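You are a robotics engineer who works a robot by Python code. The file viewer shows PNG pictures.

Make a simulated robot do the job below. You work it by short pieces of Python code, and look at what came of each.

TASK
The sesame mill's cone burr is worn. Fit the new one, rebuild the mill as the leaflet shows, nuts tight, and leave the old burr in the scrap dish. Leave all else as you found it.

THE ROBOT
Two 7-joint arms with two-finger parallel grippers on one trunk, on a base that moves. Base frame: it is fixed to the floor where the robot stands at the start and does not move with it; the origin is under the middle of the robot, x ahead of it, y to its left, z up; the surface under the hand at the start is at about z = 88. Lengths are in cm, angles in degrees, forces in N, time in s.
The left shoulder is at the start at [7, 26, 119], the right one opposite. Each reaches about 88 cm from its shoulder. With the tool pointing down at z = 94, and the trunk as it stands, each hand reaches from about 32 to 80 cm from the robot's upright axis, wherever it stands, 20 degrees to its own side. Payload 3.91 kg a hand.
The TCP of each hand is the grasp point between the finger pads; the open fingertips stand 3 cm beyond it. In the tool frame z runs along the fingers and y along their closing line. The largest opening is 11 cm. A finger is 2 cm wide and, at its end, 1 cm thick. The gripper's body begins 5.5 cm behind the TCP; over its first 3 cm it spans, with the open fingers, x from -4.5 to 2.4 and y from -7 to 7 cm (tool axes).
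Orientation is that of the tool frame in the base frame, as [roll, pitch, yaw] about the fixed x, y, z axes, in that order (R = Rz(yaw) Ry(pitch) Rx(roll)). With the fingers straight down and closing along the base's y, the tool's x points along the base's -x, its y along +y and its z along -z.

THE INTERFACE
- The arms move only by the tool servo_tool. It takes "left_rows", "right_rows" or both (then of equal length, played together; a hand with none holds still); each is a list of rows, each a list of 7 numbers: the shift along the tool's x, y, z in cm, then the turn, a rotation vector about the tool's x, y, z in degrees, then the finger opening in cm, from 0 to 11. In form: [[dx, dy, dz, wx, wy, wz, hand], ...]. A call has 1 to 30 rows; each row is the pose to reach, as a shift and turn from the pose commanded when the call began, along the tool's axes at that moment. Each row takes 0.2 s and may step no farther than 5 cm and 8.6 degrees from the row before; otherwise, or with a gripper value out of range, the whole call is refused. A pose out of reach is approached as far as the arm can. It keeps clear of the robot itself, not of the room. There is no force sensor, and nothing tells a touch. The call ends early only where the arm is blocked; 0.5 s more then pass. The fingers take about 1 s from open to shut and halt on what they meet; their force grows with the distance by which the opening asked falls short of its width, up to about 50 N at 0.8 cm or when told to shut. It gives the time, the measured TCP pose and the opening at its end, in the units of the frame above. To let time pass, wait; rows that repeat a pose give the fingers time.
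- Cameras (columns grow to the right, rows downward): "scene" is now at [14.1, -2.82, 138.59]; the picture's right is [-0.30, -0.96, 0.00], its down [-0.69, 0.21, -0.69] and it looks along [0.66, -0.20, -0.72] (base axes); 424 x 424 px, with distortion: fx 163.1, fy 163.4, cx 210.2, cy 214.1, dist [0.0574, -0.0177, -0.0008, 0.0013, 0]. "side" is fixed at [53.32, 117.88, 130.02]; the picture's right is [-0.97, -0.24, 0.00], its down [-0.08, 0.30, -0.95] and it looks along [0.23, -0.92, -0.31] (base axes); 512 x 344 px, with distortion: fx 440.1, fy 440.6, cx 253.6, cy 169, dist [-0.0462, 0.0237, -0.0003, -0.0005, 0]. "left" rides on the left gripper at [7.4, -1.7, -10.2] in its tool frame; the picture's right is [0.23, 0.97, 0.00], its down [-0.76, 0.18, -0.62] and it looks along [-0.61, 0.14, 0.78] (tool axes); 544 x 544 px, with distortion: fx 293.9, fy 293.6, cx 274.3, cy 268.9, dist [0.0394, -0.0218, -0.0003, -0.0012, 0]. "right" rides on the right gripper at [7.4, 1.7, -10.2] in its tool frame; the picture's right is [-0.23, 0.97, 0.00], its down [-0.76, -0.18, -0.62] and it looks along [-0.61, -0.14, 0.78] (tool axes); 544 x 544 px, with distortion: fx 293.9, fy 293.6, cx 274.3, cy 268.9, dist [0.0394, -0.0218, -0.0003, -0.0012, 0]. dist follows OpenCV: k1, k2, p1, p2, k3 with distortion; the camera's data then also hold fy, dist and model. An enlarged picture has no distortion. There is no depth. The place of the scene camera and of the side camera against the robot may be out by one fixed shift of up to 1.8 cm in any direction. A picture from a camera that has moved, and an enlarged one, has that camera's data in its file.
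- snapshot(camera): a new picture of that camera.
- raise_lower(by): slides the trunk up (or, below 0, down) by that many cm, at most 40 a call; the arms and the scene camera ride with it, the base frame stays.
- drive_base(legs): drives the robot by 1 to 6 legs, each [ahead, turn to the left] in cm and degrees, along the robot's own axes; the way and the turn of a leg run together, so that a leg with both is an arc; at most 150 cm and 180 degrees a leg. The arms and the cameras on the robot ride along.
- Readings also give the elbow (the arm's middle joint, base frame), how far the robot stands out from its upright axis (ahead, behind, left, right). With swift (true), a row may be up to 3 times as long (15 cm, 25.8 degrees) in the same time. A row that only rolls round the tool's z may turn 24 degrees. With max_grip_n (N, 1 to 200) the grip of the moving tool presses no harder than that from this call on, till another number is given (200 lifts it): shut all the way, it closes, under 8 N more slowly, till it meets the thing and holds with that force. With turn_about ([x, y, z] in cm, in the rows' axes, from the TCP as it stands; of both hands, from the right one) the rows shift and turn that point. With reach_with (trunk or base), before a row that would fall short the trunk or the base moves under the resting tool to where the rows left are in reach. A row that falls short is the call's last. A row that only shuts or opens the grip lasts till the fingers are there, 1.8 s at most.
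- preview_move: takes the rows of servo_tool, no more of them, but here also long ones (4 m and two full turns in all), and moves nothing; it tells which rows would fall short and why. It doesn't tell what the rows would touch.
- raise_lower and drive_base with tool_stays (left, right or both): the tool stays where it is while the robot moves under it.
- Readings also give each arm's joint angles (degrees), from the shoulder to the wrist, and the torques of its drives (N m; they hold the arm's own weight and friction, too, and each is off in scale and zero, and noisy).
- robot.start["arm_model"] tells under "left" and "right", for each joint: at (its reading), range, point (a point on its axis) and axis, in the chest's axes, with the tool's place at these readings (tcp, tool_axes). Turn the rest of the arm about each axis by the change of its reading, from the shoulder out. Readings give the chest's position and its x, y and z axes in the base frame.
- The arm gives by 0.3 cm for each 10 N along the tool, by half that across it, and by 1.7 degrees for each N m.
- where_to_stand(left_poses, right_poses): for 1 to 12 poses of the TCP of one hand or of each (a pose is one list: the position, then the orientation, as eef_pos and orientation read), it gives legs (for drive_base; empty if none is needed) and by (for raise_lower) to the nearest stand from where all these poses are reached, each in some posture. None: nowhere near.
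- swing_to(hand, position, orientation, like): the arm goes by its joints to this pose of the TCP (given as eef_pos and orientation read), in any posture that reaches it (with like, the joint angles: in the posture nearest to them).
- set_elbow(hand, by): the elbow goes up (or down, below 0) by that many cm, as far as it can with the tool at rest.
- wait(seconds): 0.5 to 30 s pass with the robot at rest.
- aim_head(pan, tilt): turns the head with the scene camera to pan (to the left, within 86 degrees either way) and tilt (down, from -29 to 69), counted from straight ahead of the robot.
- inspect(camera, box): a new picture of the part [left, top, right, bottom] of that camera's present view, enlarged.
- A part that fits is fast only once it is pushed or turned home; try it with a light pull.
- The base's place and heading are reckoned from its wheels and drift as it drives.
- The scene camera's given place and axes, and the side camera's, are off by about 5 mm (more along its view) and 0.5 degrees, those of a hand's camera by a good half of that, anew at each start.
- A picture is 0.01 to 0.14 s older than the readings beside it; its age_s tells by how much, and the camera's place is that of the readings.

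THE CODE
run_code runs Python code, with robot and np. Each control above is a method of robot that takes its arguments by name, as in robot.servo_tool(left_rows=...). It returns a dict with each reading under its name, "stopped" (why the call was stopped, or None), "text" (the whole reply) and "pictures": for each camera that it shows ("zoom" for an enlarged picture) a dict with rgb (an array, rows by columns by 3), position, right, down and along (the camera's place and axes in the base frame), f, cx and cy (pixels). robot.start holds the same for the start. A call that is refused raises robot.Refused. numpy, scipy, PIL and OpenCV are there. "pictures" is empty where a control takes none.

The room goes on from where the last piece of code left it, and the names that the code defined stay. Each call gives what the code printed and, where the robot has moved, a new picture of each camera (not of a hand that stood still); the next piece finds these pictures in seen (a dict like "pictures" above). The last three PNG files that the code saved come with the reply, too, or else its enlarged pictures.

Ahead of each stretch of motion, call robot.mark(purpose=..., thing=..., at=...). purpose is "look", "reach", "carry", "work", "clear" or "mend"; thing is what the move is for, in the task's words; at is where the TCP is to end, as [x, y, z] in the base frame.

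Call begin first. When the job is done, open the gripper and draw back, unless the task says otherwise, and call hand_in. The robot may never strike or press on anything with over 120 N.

Request:
begin()

```text
The code runs in /workdir/runs/start0.
t: 0.0
left_eef_pos: [43.21, 41.98, 111.05]
left_orientation: [180.0, 0.0, -180.0]
left_gripper_width: 10.98
left_joint angles: [-21.3, 140.0, 18.0, 116.7, -55.7, 34.4, 145.4]
left_joint torques: [13.02, 10.14, 5.27, -2.83, 0.13, 0.09, -0.03]
left_elbow: [20.52, 49.63, 145.61]
right_eef_pos: [38.58, -41.2, 108.47]
right_orientation: [-179.9, -0.1, 179.9]
right_gripper_width: 11.01
right_joint angles: [-18.7, 133.9, 19.4, 128.0, -58.3, 28.1, 151.2]
right_joint torques: [10.75, 11.08, 5.85, -3.04, -0.16, 0.1, 0.01]
right_elbow: [18.26, -52.73, 143.6]
trunk travel left (down, up): [-70.0, 24.0]
robot x, y, heading: [-0.12, 0.08, -0.3]
stands out: [48.5, 28.4, 57.8, 60.8]
chest position: [-0.05, 0.1, 119.01]
chest axes: [[1.0, 0.0, -0.0001], [0.0, 1.0, 0.0], [0.0001, 0.0, 1.0]]
head pan, tilt: [-17.2, 46.4]
at 0 s; pictures: scene, right, left, side
```

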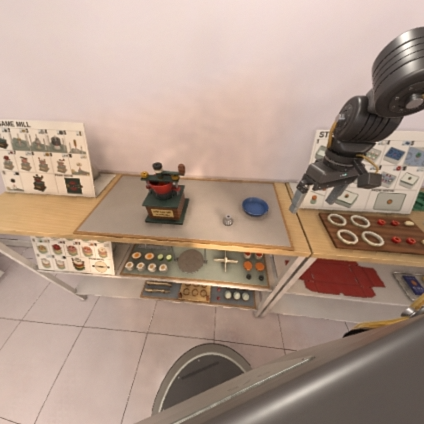

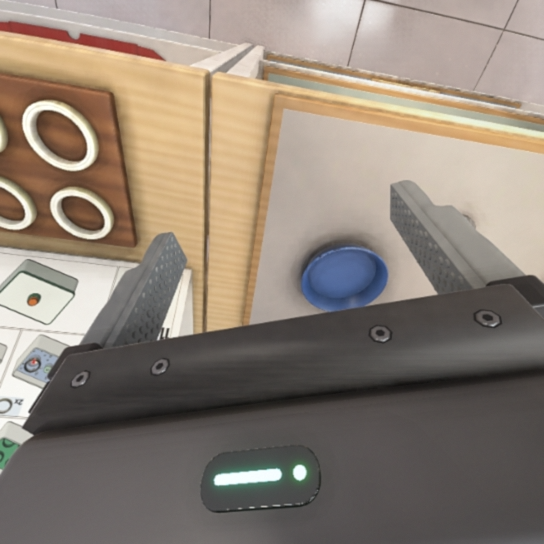

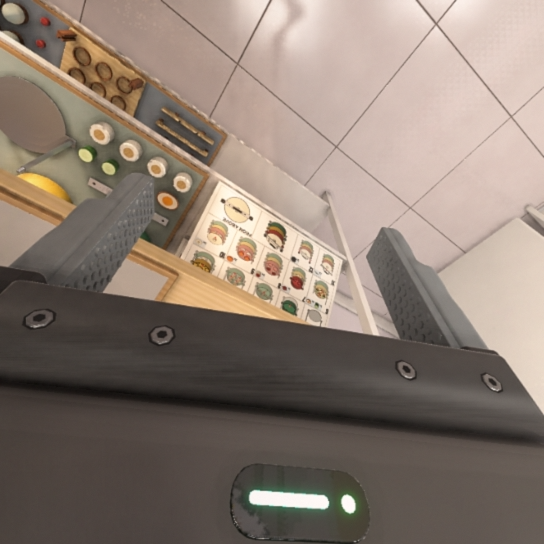

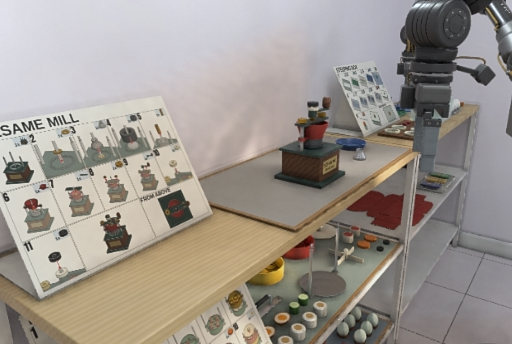

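```python
from PIL import Image
import cv2, os
print(os.getcwd())
def sv(p,name):
    Image.fromarray(np.asarray(p['rgb']).astype('uint8')).save(name)
def insp(cam,box,name):
    r=robot.inspect(camera=cam,box=box)
    p=r['pictures']['zoom']
    sv(p,name)
    return p
p=insp('side',[0,90,220,300],'a.png')
print({k:v for k,v in p.items() if k!='rgb'}, p['rgb'].shape)
p=insp('side',[270,85,380,195],'b.png')
p=insp('scene',[130,150,200,230],'c.png')
print(robot.start.keys())
print(robot.start['arm_model'])
```

```text
/workdir/runs/start0
{'position': array([ 53.32, 117.88, 130.02]), 'right': array([-0.9697, -0.2443,  0.    ]), 'down': array([-0.0753,  0.2989, -0.9513]), 'along': array([ 0.2324, -0.9225, -0.3082]), 'f': 714.7, 'cx': 433.3, 'cy': 129.7, 'age_s': 0.073} (346, 512, 3)
dict_keys(['stopped', 'text', 't', 'left_eef_pos', 'left_orientation', 'left_gripper_width', 'left_joint angles', 'left_joint torques', 'left_elbow', 'right_eef_pos', 'right_orientation', 'right_gripper_width', 'right_joint angles', 'right_joint torques', 'right_elbow', 'trunk travel left (down, up)', 'robot x, y, heading', 'stands out', 'chest position', 'chest axes', 'head pan, tilt', 'pictures', 'arm_model'])
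{'left': {'at': [-21.34, 140.01, 17.97, 116.67, -55.72, 34.42, 145.42], 'range': [[-66.0, 170.0], [-23.0, 147.0], [-147.0, 147.0], [2.0, 144.0], [-84.0, 84.0], [-115.0, 115.0], [-172.0, 172.0]], 'point': [[6.99, 18.78, 0.01], [6.99, 26.02, 0.01], [10.15, 33.31, 8.11], [20.5, 49.6, 26.51], [39.58, 39.46, 17.49], [43.19, 41.95, 11.09], [43.19, 41.94, 5.59]], 'axis': [[0.0, -1.0, 0.0], [0.9315, 0.0, -0.3638], [-0.2787, -0.6427, -0.7136], [0.065, 0.7287, -0.6817], [-0.6791, -0.4682, -0.5653], [-0.5676, 0.8233, -0.0001], [-0.0001, 0.0001, 1.0]], 'slides': [False, False, False, False, False, False, False], 'tcp': [43.19, 41.94, -7.91], 'tool_axes': [[-1.0, 0.0001, -0.0001], [0.0001, 1.0, -0.0001], [0.0001, -0.0001, -1.0]]}, 'right': {'at': [-18.67, 133.92, 19.41, 128.03, -58.28, 28.11, 151.17], 'range': [[-66.0, 170.0], [-23.0, 147.0], [-147.0, 147.0], [2.0, 144.0], [-84.0, 84.0], [-115.0, 115.0], [-172.0, 172.0]], 'point': [[6.99, -18.78, 0.01], [6.99, -26.01, 0.01], [9.5, -34.19, 7.47], [18.39, -52.56, 24.64], [35.35, -39.36, 15.34], [38.55, -41.13, 8.5], [38.55, -41.13, 3.0]], 'axis': [[0.0, -1.0, 0.0], [-0.9474, 0.0, 0.32], [0.2219, -0.7203, 0.6572], [-0.0975, 0.6542, 0.75], [0.7725, -0.4253, 0.4715], [0.4825, 0.8759, -0.0003], [0.0001, -0.0004, -1.0]], 'slides': [False, False, False, False, False, False, False], 'tcp': [38.55, -41.14, -10.5], 'tool_axes': [[-1.0, 0.0003, -0.0001], [0.0003, 1.0, -0.0004], [0.0001, -0.0004, -1.0]]}}
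at 0 s; pictures: a.png, b.png, c.png
```

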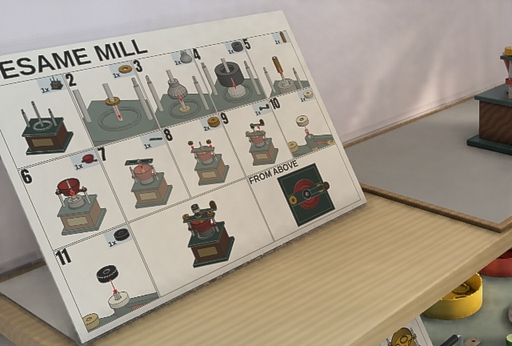

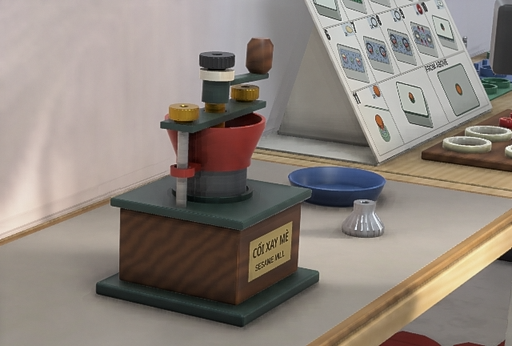

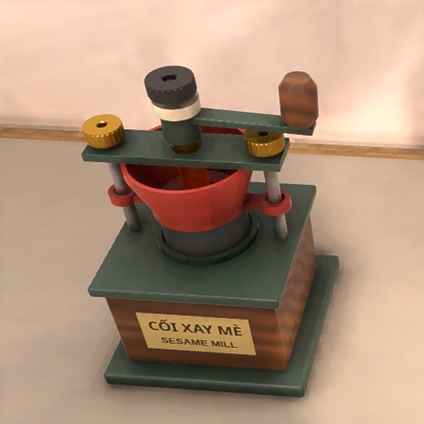

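```python
def big(p,name,s=2):
    im=Image.fromarray(np.asarray(p['rgb']).astype('uint8'))
    im=im.resize((int(im.width*s),int(im.height*s)),Image.LANCZOS); im.save(name)
def insp(cam,box,name,s=2):
    r=robot.inspect(camera=cam,box=box)
    p=r['pictures']['zoom']
    big(p,name,s)
    return p
p=insp('side',[0,120,85,185],'a.png')
p=insp('side',[65,110,130,175],'b.png')
p=insp('side',[110,103,190,165],'c.png')
```

```text
at 0 s; pictures: a.png, b.png, c.png
```

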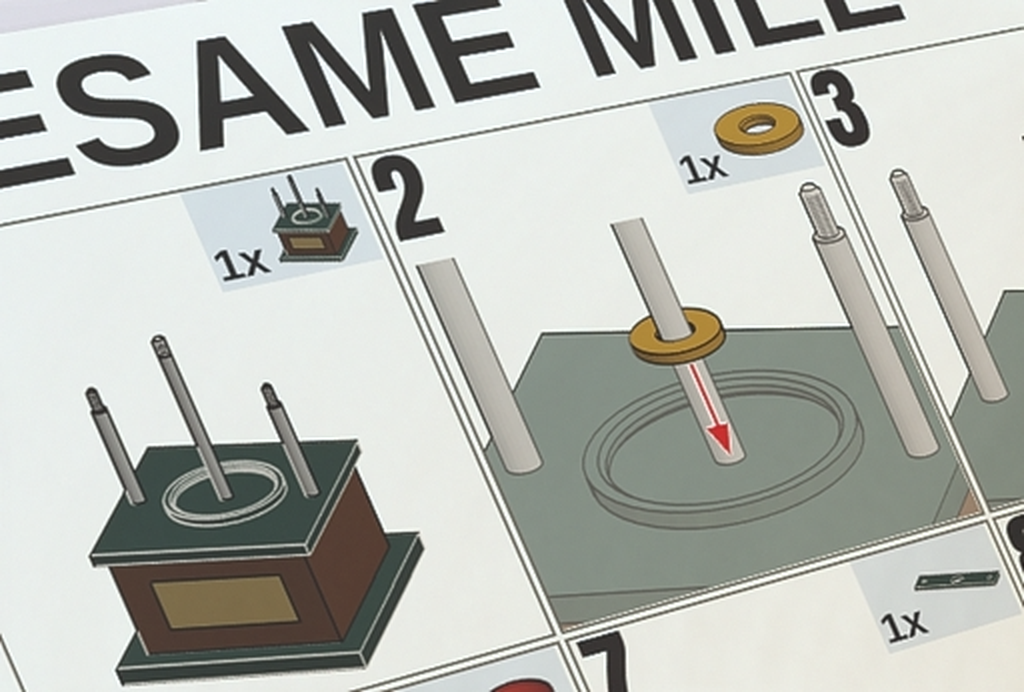

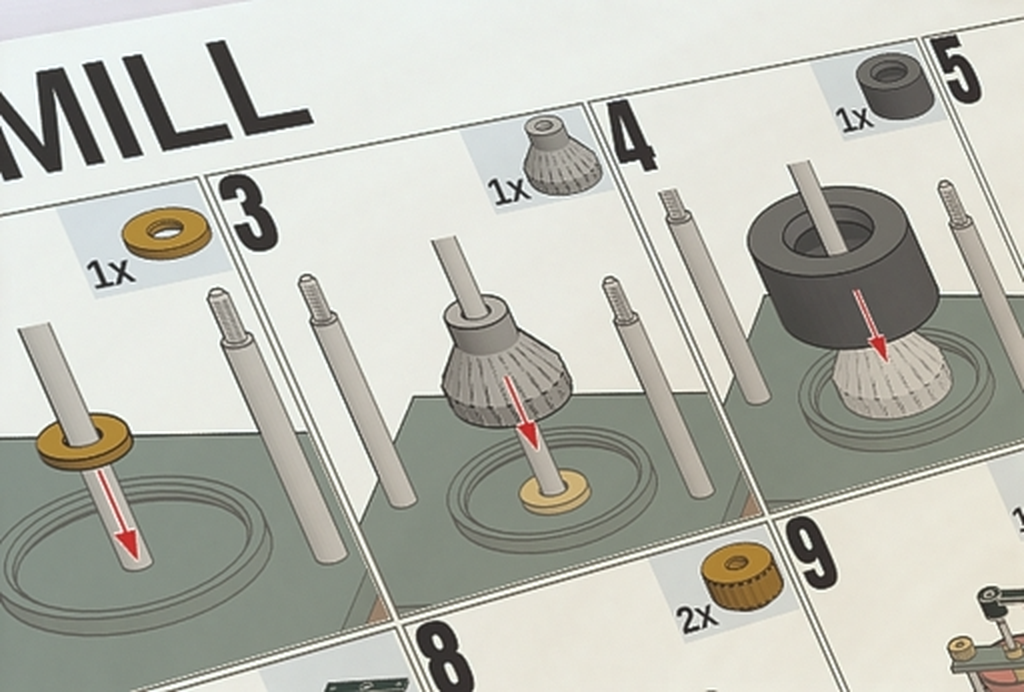

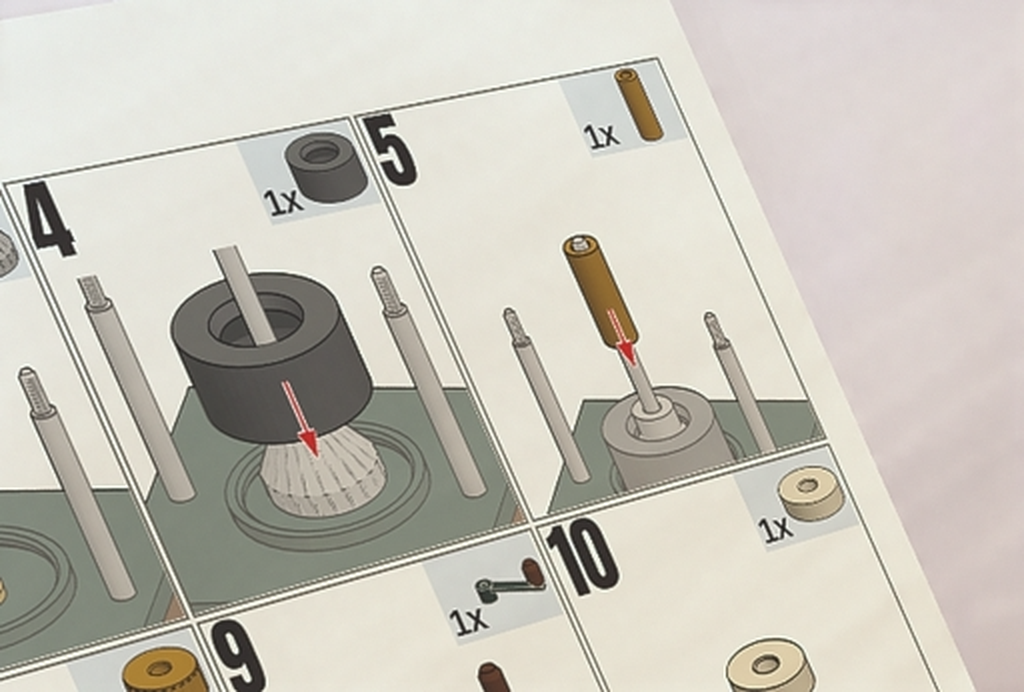

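```python
p=insp('side',[10,170,105,240],'a.png')
p=insp('side',[95,145,195,210],'b.png')
p=insp('side',[20,200,150,295],'c.png')
```

```text
at 0 s; pictures: a.png, b.png, c.png
```

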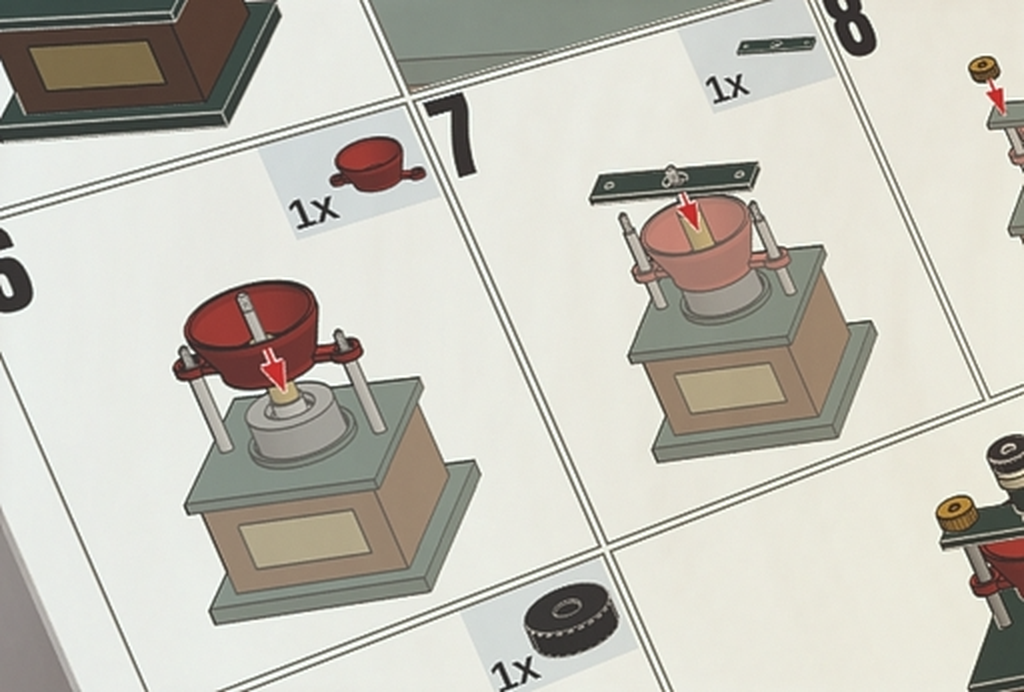

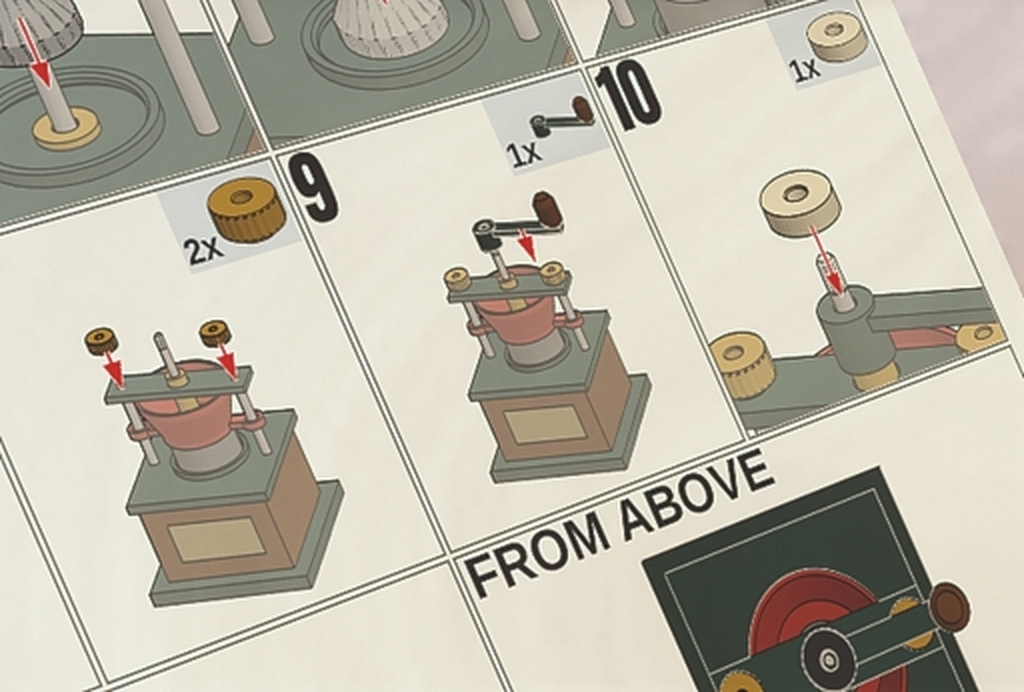

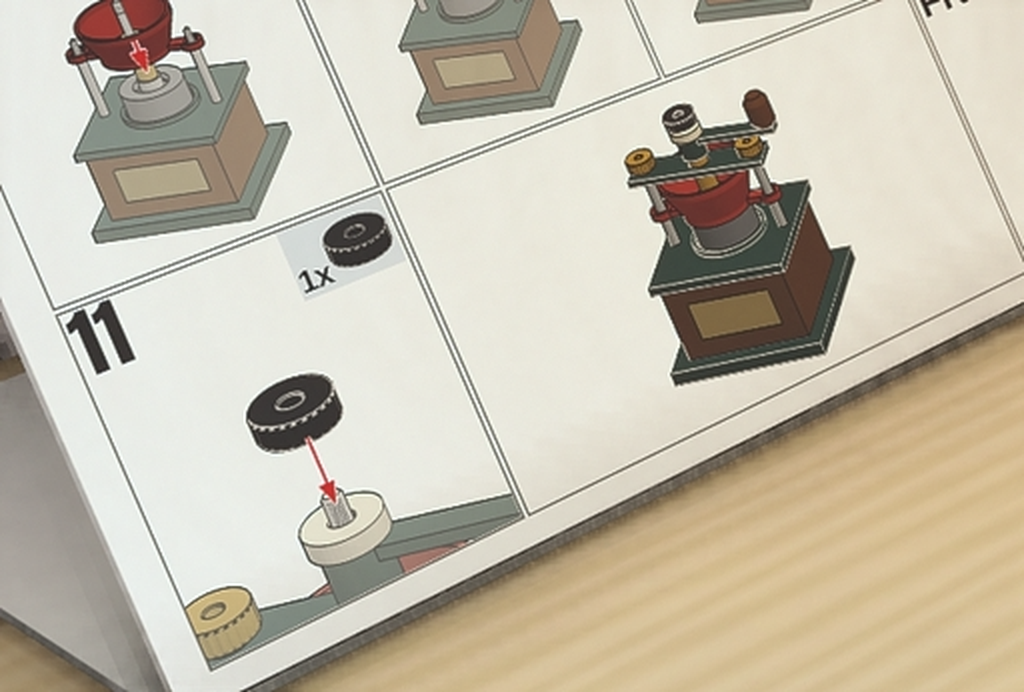

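```python
p=insp('side',[95,185,200,262],'a.png')
pS=insp('side',[285,92,345,152],'b.png')
print({k:v for k,v in pS.items() if k!='rgb'}, pS['rgb'].shape)
pC=insp('scene',[137,157,191,211],'c.png')
print({k:v for k,v in pC.items() if k!='rgb'}, pC['rgb'].shape)
for k,v in robot.start['pictures'].items(): print(k,{a:b for a,b in v.items() if a!='rgb'})
```

```text
{'position': array([ 53.32, 117.88, 130.02]), 'right': array([-0.9697, -0.2443,  0.    ]), 'down': array([-0.0753,  0.2989, -0.9513]), 'along': array([ 0.2324, -0.9225, -0.3082]), 'f': 2529.9, 'cx': -98.1, 'cy': 443.3, 'age_s': 0.073} (346, 512, 3)
{'position': array([ 14.1 ,  -2.82, 138.59]), 'right': array([-0.2957, -0.9553,  0.    ]), 'down': array([-0.6916,  0.2141, -0.6898]), 'along': array([ 0.659, -0.204, -0.724]), 'f': 1293.8, 'cx': 575.1, 'cy': 448.2, 'age_s': 0.033} (424, 424, 3)
scene {'position': array([ 14.1 ,  -2.82, 138.59]), 'right': array([-0.2957, -0.9553,  0.    ]), 'down': array([-0.6916,  0.2141, -0.6898]), 'along': array([ 0.659, -0.204, -0.724]), 'f': 163.1, 'cx': 210.2, 'cy': 214.1, 'fy': 163.4, 'dist': array([ 0.0574, -0.0177, -0.0008,  0.0013,  0.    ]), 'model': 'radial', 'age_s': 0.033}
right {'position': array([ 31.23, -39.27, 118.61]), 'right': array([ 0.2284,  0.9736, -0.    ]), 'down': array([ 0.7614, -0.1786,  0.6232]), 'along': array([ 0.6068, -0.1424, -0.782 ]), 'f': 293.9, 'cx': 274.3, 'cy': 268.9, 'fy': 293.6, 'dist': array([ 0.0394, -0.0218, -0.0003, -0.0012,  0.    ]), 'model': 'radial', 'age_s': 0.03}
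left {'position': array([ 35.84,  40.1 , 121.47]), 'right': array([-2.265e-01,  9.741e-01,  2.000e-04]), 'down': array([0.7622, 0.1772, 0.6227]), 'along': array([ 0.6064,  0.1411, -0.7825]), 'f': 293.9, 'cx': 274.3, 'cy': 268.9, 'fy': 293.6, 'dist': array([ 0.0394, -0.0218, -0.0003, -0.0012,  0.    ]), 'model': 'radial', 'age_s': 0.037}
side {'position': array([ 53.32, 117.88, 130.02]), 'right': array([-0.9697, -0.2443,  0.    ]), 'down': array([-0.0753,  0.2989, -0.9513]), 'along': array([ 0.2324, -0.9225, -0.3082]), 'f': 440.1, 'cx': 253.6, 'cy': 169.0, 'fy': 440.6, 'dist': array([-0.0462,  0.0237, -0.0003, -0.0005,  0.    ]), 'model': 'radial', 'age_s': 0.073}
at 0 s; pictures: a.png, b.png, c.png
```

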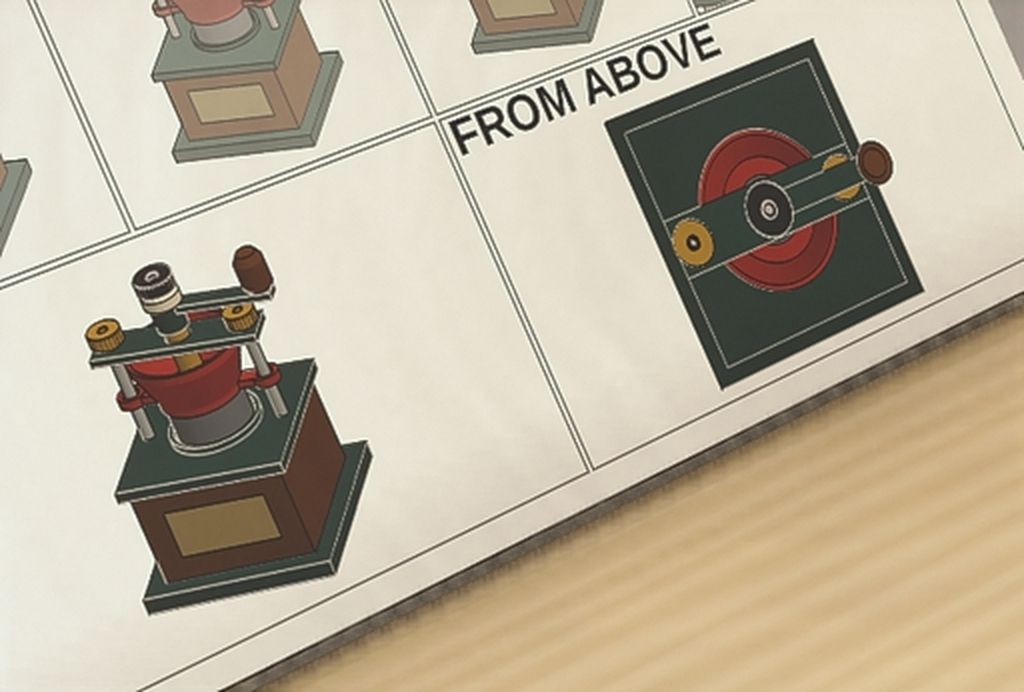

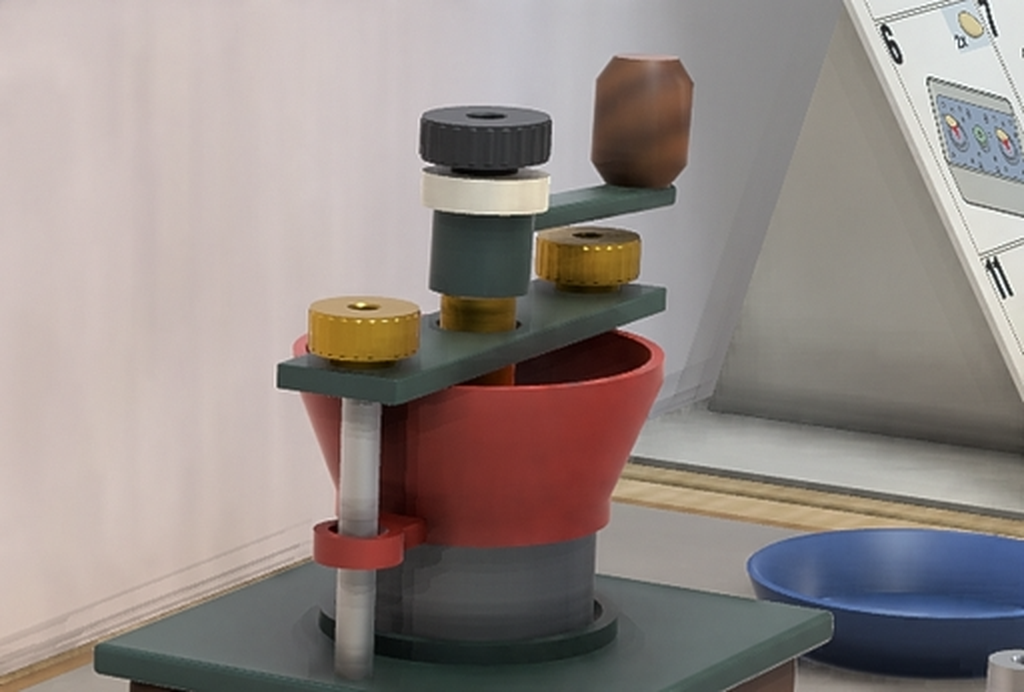

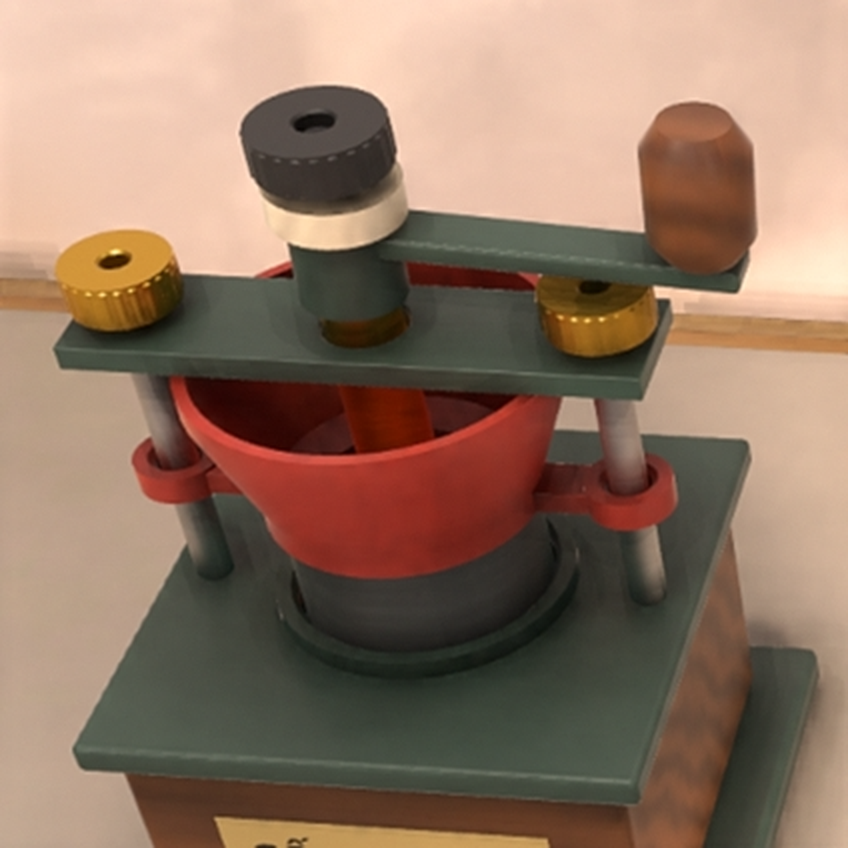

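```python
from scipy.spatial.transform import Rotation as Rot
np.set_printoptions(precision=2,suppress=True,linewidth=160)
def ray(p,u,v,s=1):
    # u,v in picture enlarged by s
    u=(u+0.5)/s-0.5; v=(v+0.5)/s-0.5
    fx=p['f']; fy=p.get('fy',fx)
    if 'dist' in p:
        K=np.array([[fx,0,p['cx']],[0,fy,p['cy']],[0,0,1.]])
        x,y=cv2.undistortPoints(np.array([[[u,v]]],float),K,np.array(p['dist'],float)).ravel()
    else:
        x=(u-p['cx'])/fx; y=(v-p['cy'])/fy
    d=x*np.array(p['right'])+y*np.array(p['down'])+np.array(p['along'])
    return np.array(p['position'],float), d/np.linalg.norm(d)
def tri(*rays):
    A=np.zeros((3,3)); b=np.zeros(3)
    for o,d in rays:
        M=np.eye(3)-np.outer(d,d); A+=M; b+=M@o
    X=np.linalg.solve(A,b)
    return X,[round(float(np.linalg.norm((np.eye(3)-np.outer(d,d))@(X-o))),2) for o,d in rays]
def onz(r,z):
    o,d=r; return o+d*(z-o[2])/d[2]
def proj(p,X,s=1):
    X=np.atleast_2d(np.array(X,float))-np.array(p['position'])
    c=np.stack([X@np.array(p['right']),X@np.array(p['down']),X@np.array(p['along'])],1)
    x=c[:,0]/c[:,2]; y=c[:,1]/c[:,2]
    if 'dist' in p:
        k1,k2,p1,p2,k3=p['dist']; r2=x*x+y*y; f=1+k1*r2+k2*r2*r2+k3*r2**3
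        x,y=x*f+2*p1*x*y+p2*(r2+2*x*x), y*f+p1*(r2+2*y*y)+2*p2*x*y
    uv=np.stack([x*p['f']+p['cx'],y*p.get('fy',p['f'])+p['cy']],1)
    return (uv+0.5)*s-0.5
pS0,pC0=pS,pC
for n,a,b in [('black',(486,116),(314,122)),('Lnut',(364,306),(115,260)),('Rnut',(588,235),(594,286)),('knob',(644,57),(693,121)),
  ('bridge FL top',(396,378),(55,347)),('bridge FR top',(665,288),(642,376)),('plate FR top',(833,613),(638,782)),('Lpost foot',(354,671),(213,568))]:
    print(n,*tri(ray(pS,*a,2),ray(pC,*b,2)))
pS1=insp('side',[270,120,380,195],'a.png')
pC1=insp('scene',[200,175,280,255],'b.png')
pC2=insp('scene',[70,130,300,300],'c.png')
```

```text
black [ 66.64  -0.61 110.53] [0.19, 0.19]
Lnut [ 68.66   4.38 106.9 ] [0.19, 0.19]
Rnut [ 64.57  -5.63 106.88] [0.22, 0.22]
knob [ 63.67  -8.18 110.9 ] [0.19, 0.19]
bridge FL top [ 67.64   6.05 105.63] [0.2, 0.2]
bridge FR top [ 62.7   -6.2  105.59] [0.18, 0.18]
plate FR top [58.05 -4.27 98.14] [0.2, 0.2]
Lpost foot [68.55  4.46 98.29] [0.22, 0.22]
at 0 s; pictures: a.png, b.png, c.png
```

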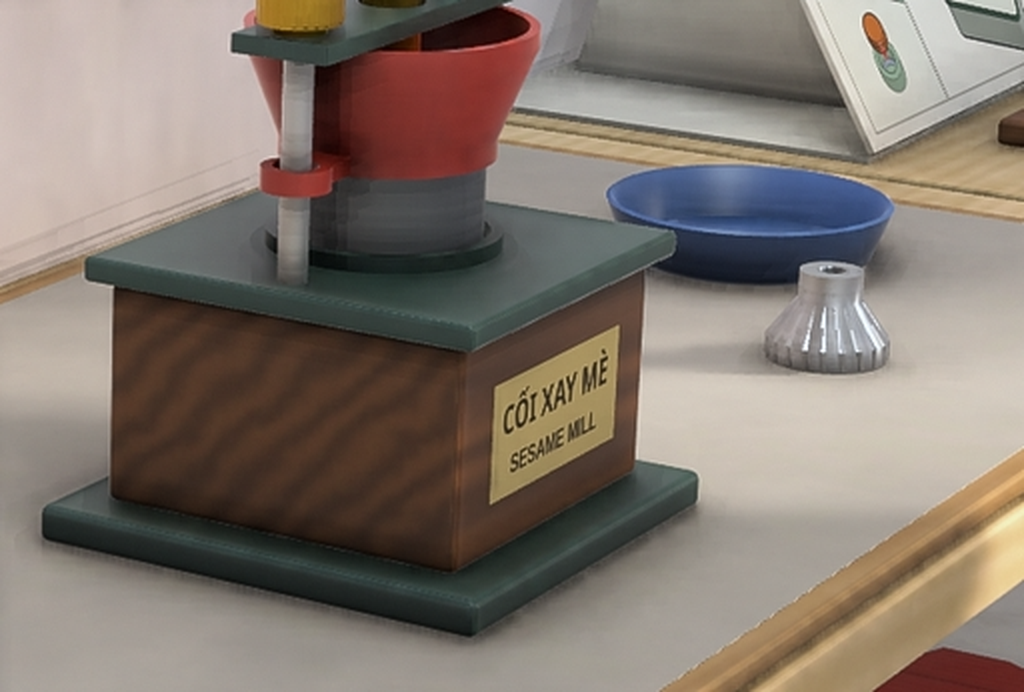

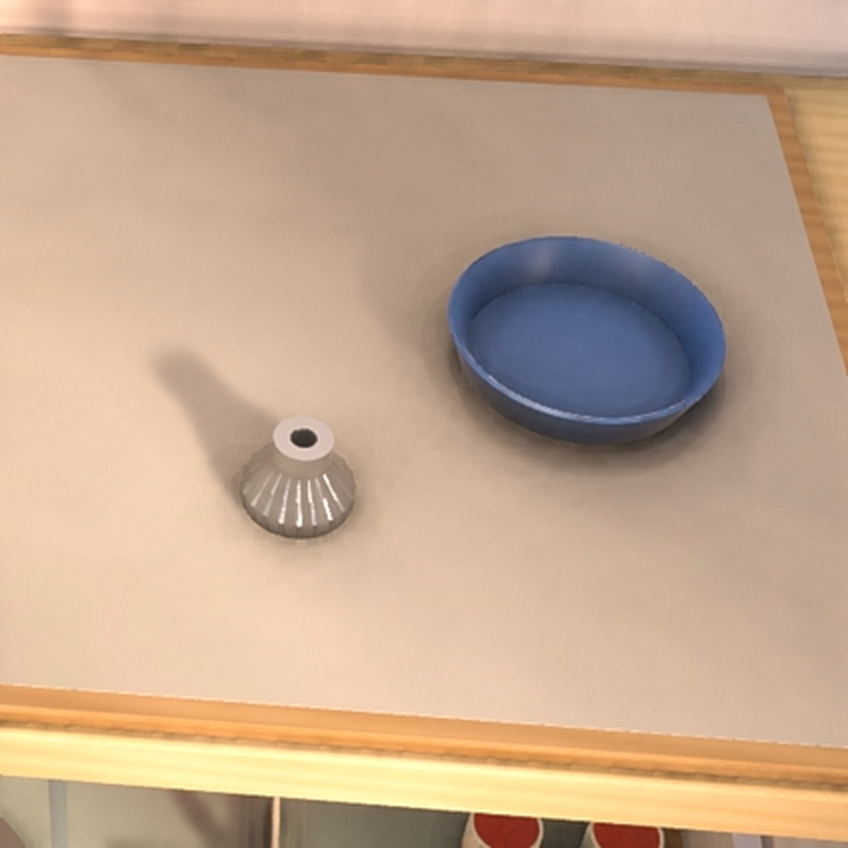

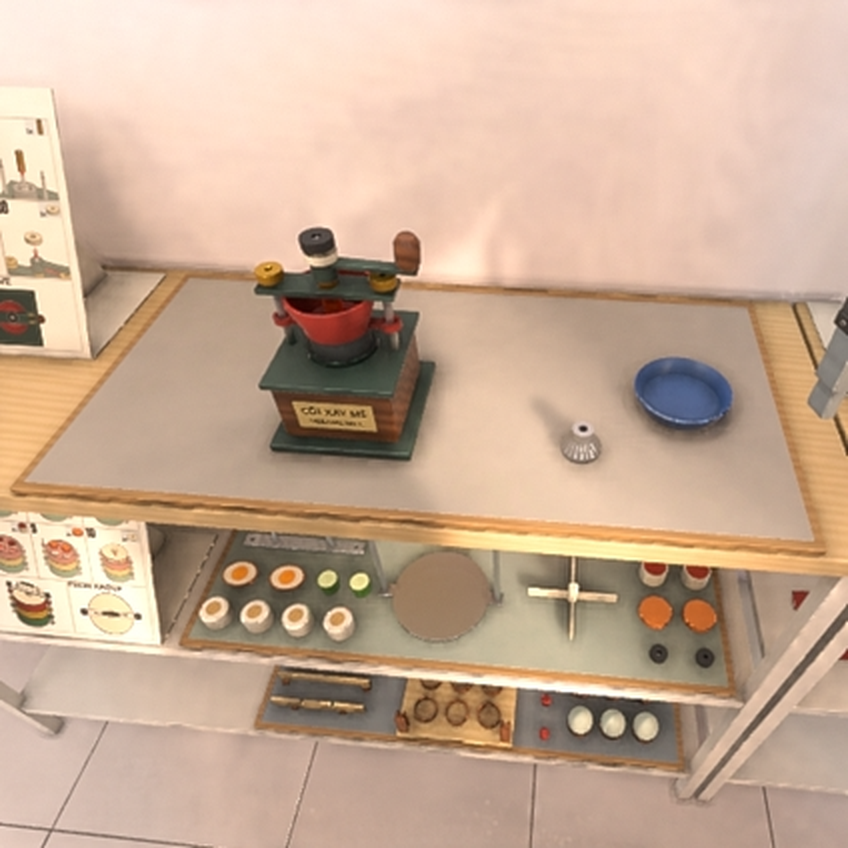

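```python
print('burr top',*tri(ray(pS1,831,268,2),ray(pC1,303,438,2)))
print('base FL.. ')
print('base FR top',*tri(ray(pS1,697,474,2),ray(pC2,410,452,2)))
print('base FL top',*tri(ray(pS1,474,605,2),ray(pC2,271,444,2)))
print('base FL bot',*tri(ray(pS1,474,635,2),ray(pC2,272,450,2)))
print('plate FL top',*tri(ray(pS1,474,328,2),ray(pC2,260,384,2)))
for n,uv in [('matFL',(20,483)),('matFR',(810,538)),('matBR',(748,306)),('matBL',(188,279)),('leaflet FR',(92,359))]:
    print(n,onz(ray(pC2,*uv,2),89))
for z in [88,89,90,91]:
    print(z,'dish',onz(ray(pC1,588,329,2),z+2.5),onz(ray(pS1,751,198,2),z+2.5))
Rr=robot.start['pictures']['right']
print('burr by right cam?',proj(Rr,[53.5,-20.8,92]))
pR=insp('right',[270,160,500,330],'a.png')
pS2=insp('side',[180,130,430,240],'b.png')
```

```text
burr top [ 53.29 -22.25  92.48] [0.31, 0.31]
base FL.. 
base FR top [57.01 -4.75 90.41] [0.08, 0.08]
base FL top [62.5   8.92 90.38] [0.14, 0.14]
base FL bot [62.44  9.05 89.53] [0.13, 0.13]
plate FL top [62.99  7.77 98.19] [0.14, 0.14]
matFL [65.75 33.76 89.  ]
matFR [ 36.46 -38.8   89.  ]
matBR [ 70.39 -53.2   89.  ]
matBL [99.64 19.46 89.  ]
leaflet FR [84.62 29.79 89.  ]
88 dish [ 56.74 -36.05  90.5 ] [ 56.8  -40.42  90.5 ]
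89 dish [ 55.85 -35.36  91.5 ] [ 56.71 -36.41  91.5 ]
90 dish [ 54.96 -34.66  92.5 ] [ 56.62 -32.41  92.5 ]
91 dish [ 54.08 -33.97  93.5 ] [ 56.54 -28.4   93.5 ]
burr by right cam? [[490.86 241.39]]
at 0 s; pictures: a.png, b.png
```

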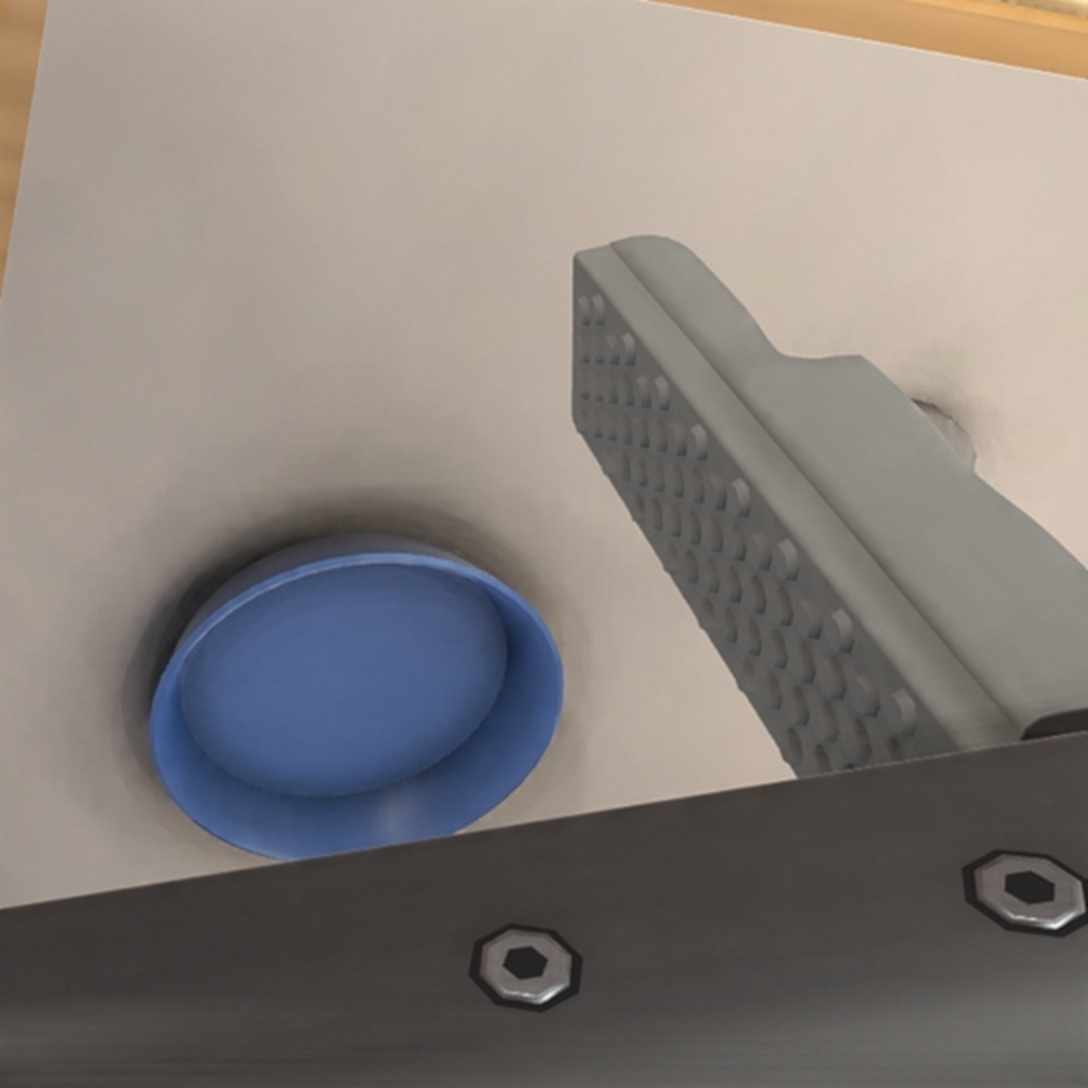

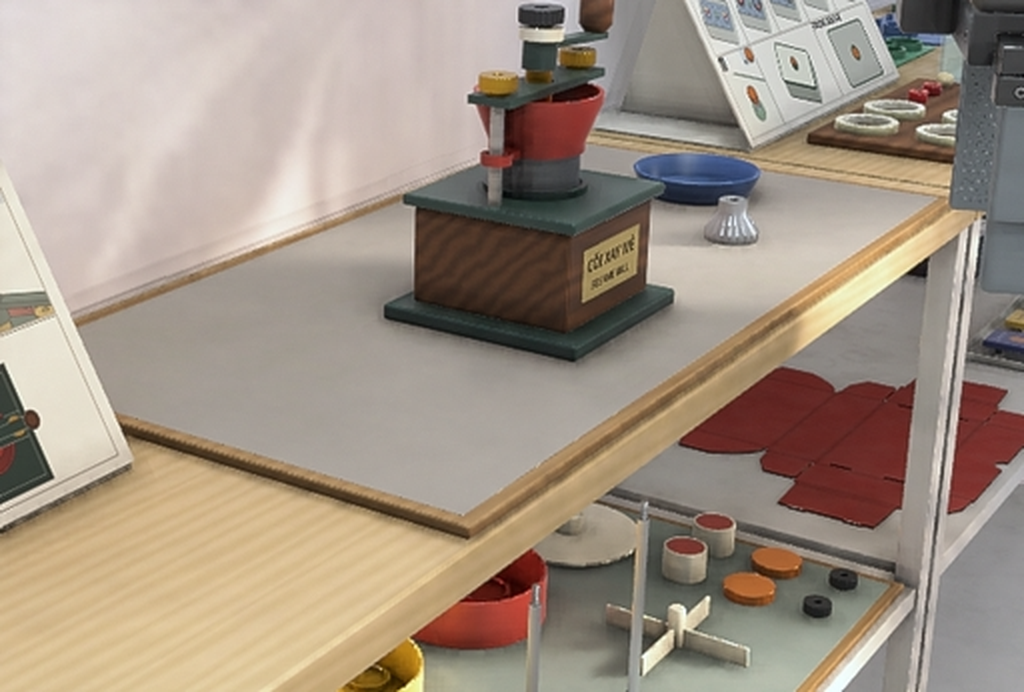

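```python
pS3=insp('side',[385,60,500,180],'a.png')
pC3=insp('scene',[280,150,360,230],'b.png')
st=robot.start
def Rof(o): return Rot.from_euler('xyz',o,degrees=True).as_matrix()
for h,p in [('left',pS3),('right',pC3)]:
    P=np.array(st[h+'_eef_pos']); R=Rof(st[h+'_orientation'])
    pts=[P+R@np.array([x,y,3]) for y in(-5.5,5.5) for x in (-1,1)]
    print(h,proj(p,pts,2))
pL=insp('left',[0,130,544,400],'c.png')
```

```text
left [[408.81 541.85]
 [475.25 546.09]
 [443.56 647.43]
 [519.99 653.  ]]
right [[494.14 530.7 ]
 [548.81 576.94]
 [161.25 611.12]
 [209.01 661.88]]
at 0 s; pictures: a.png, b.png, c.png
```

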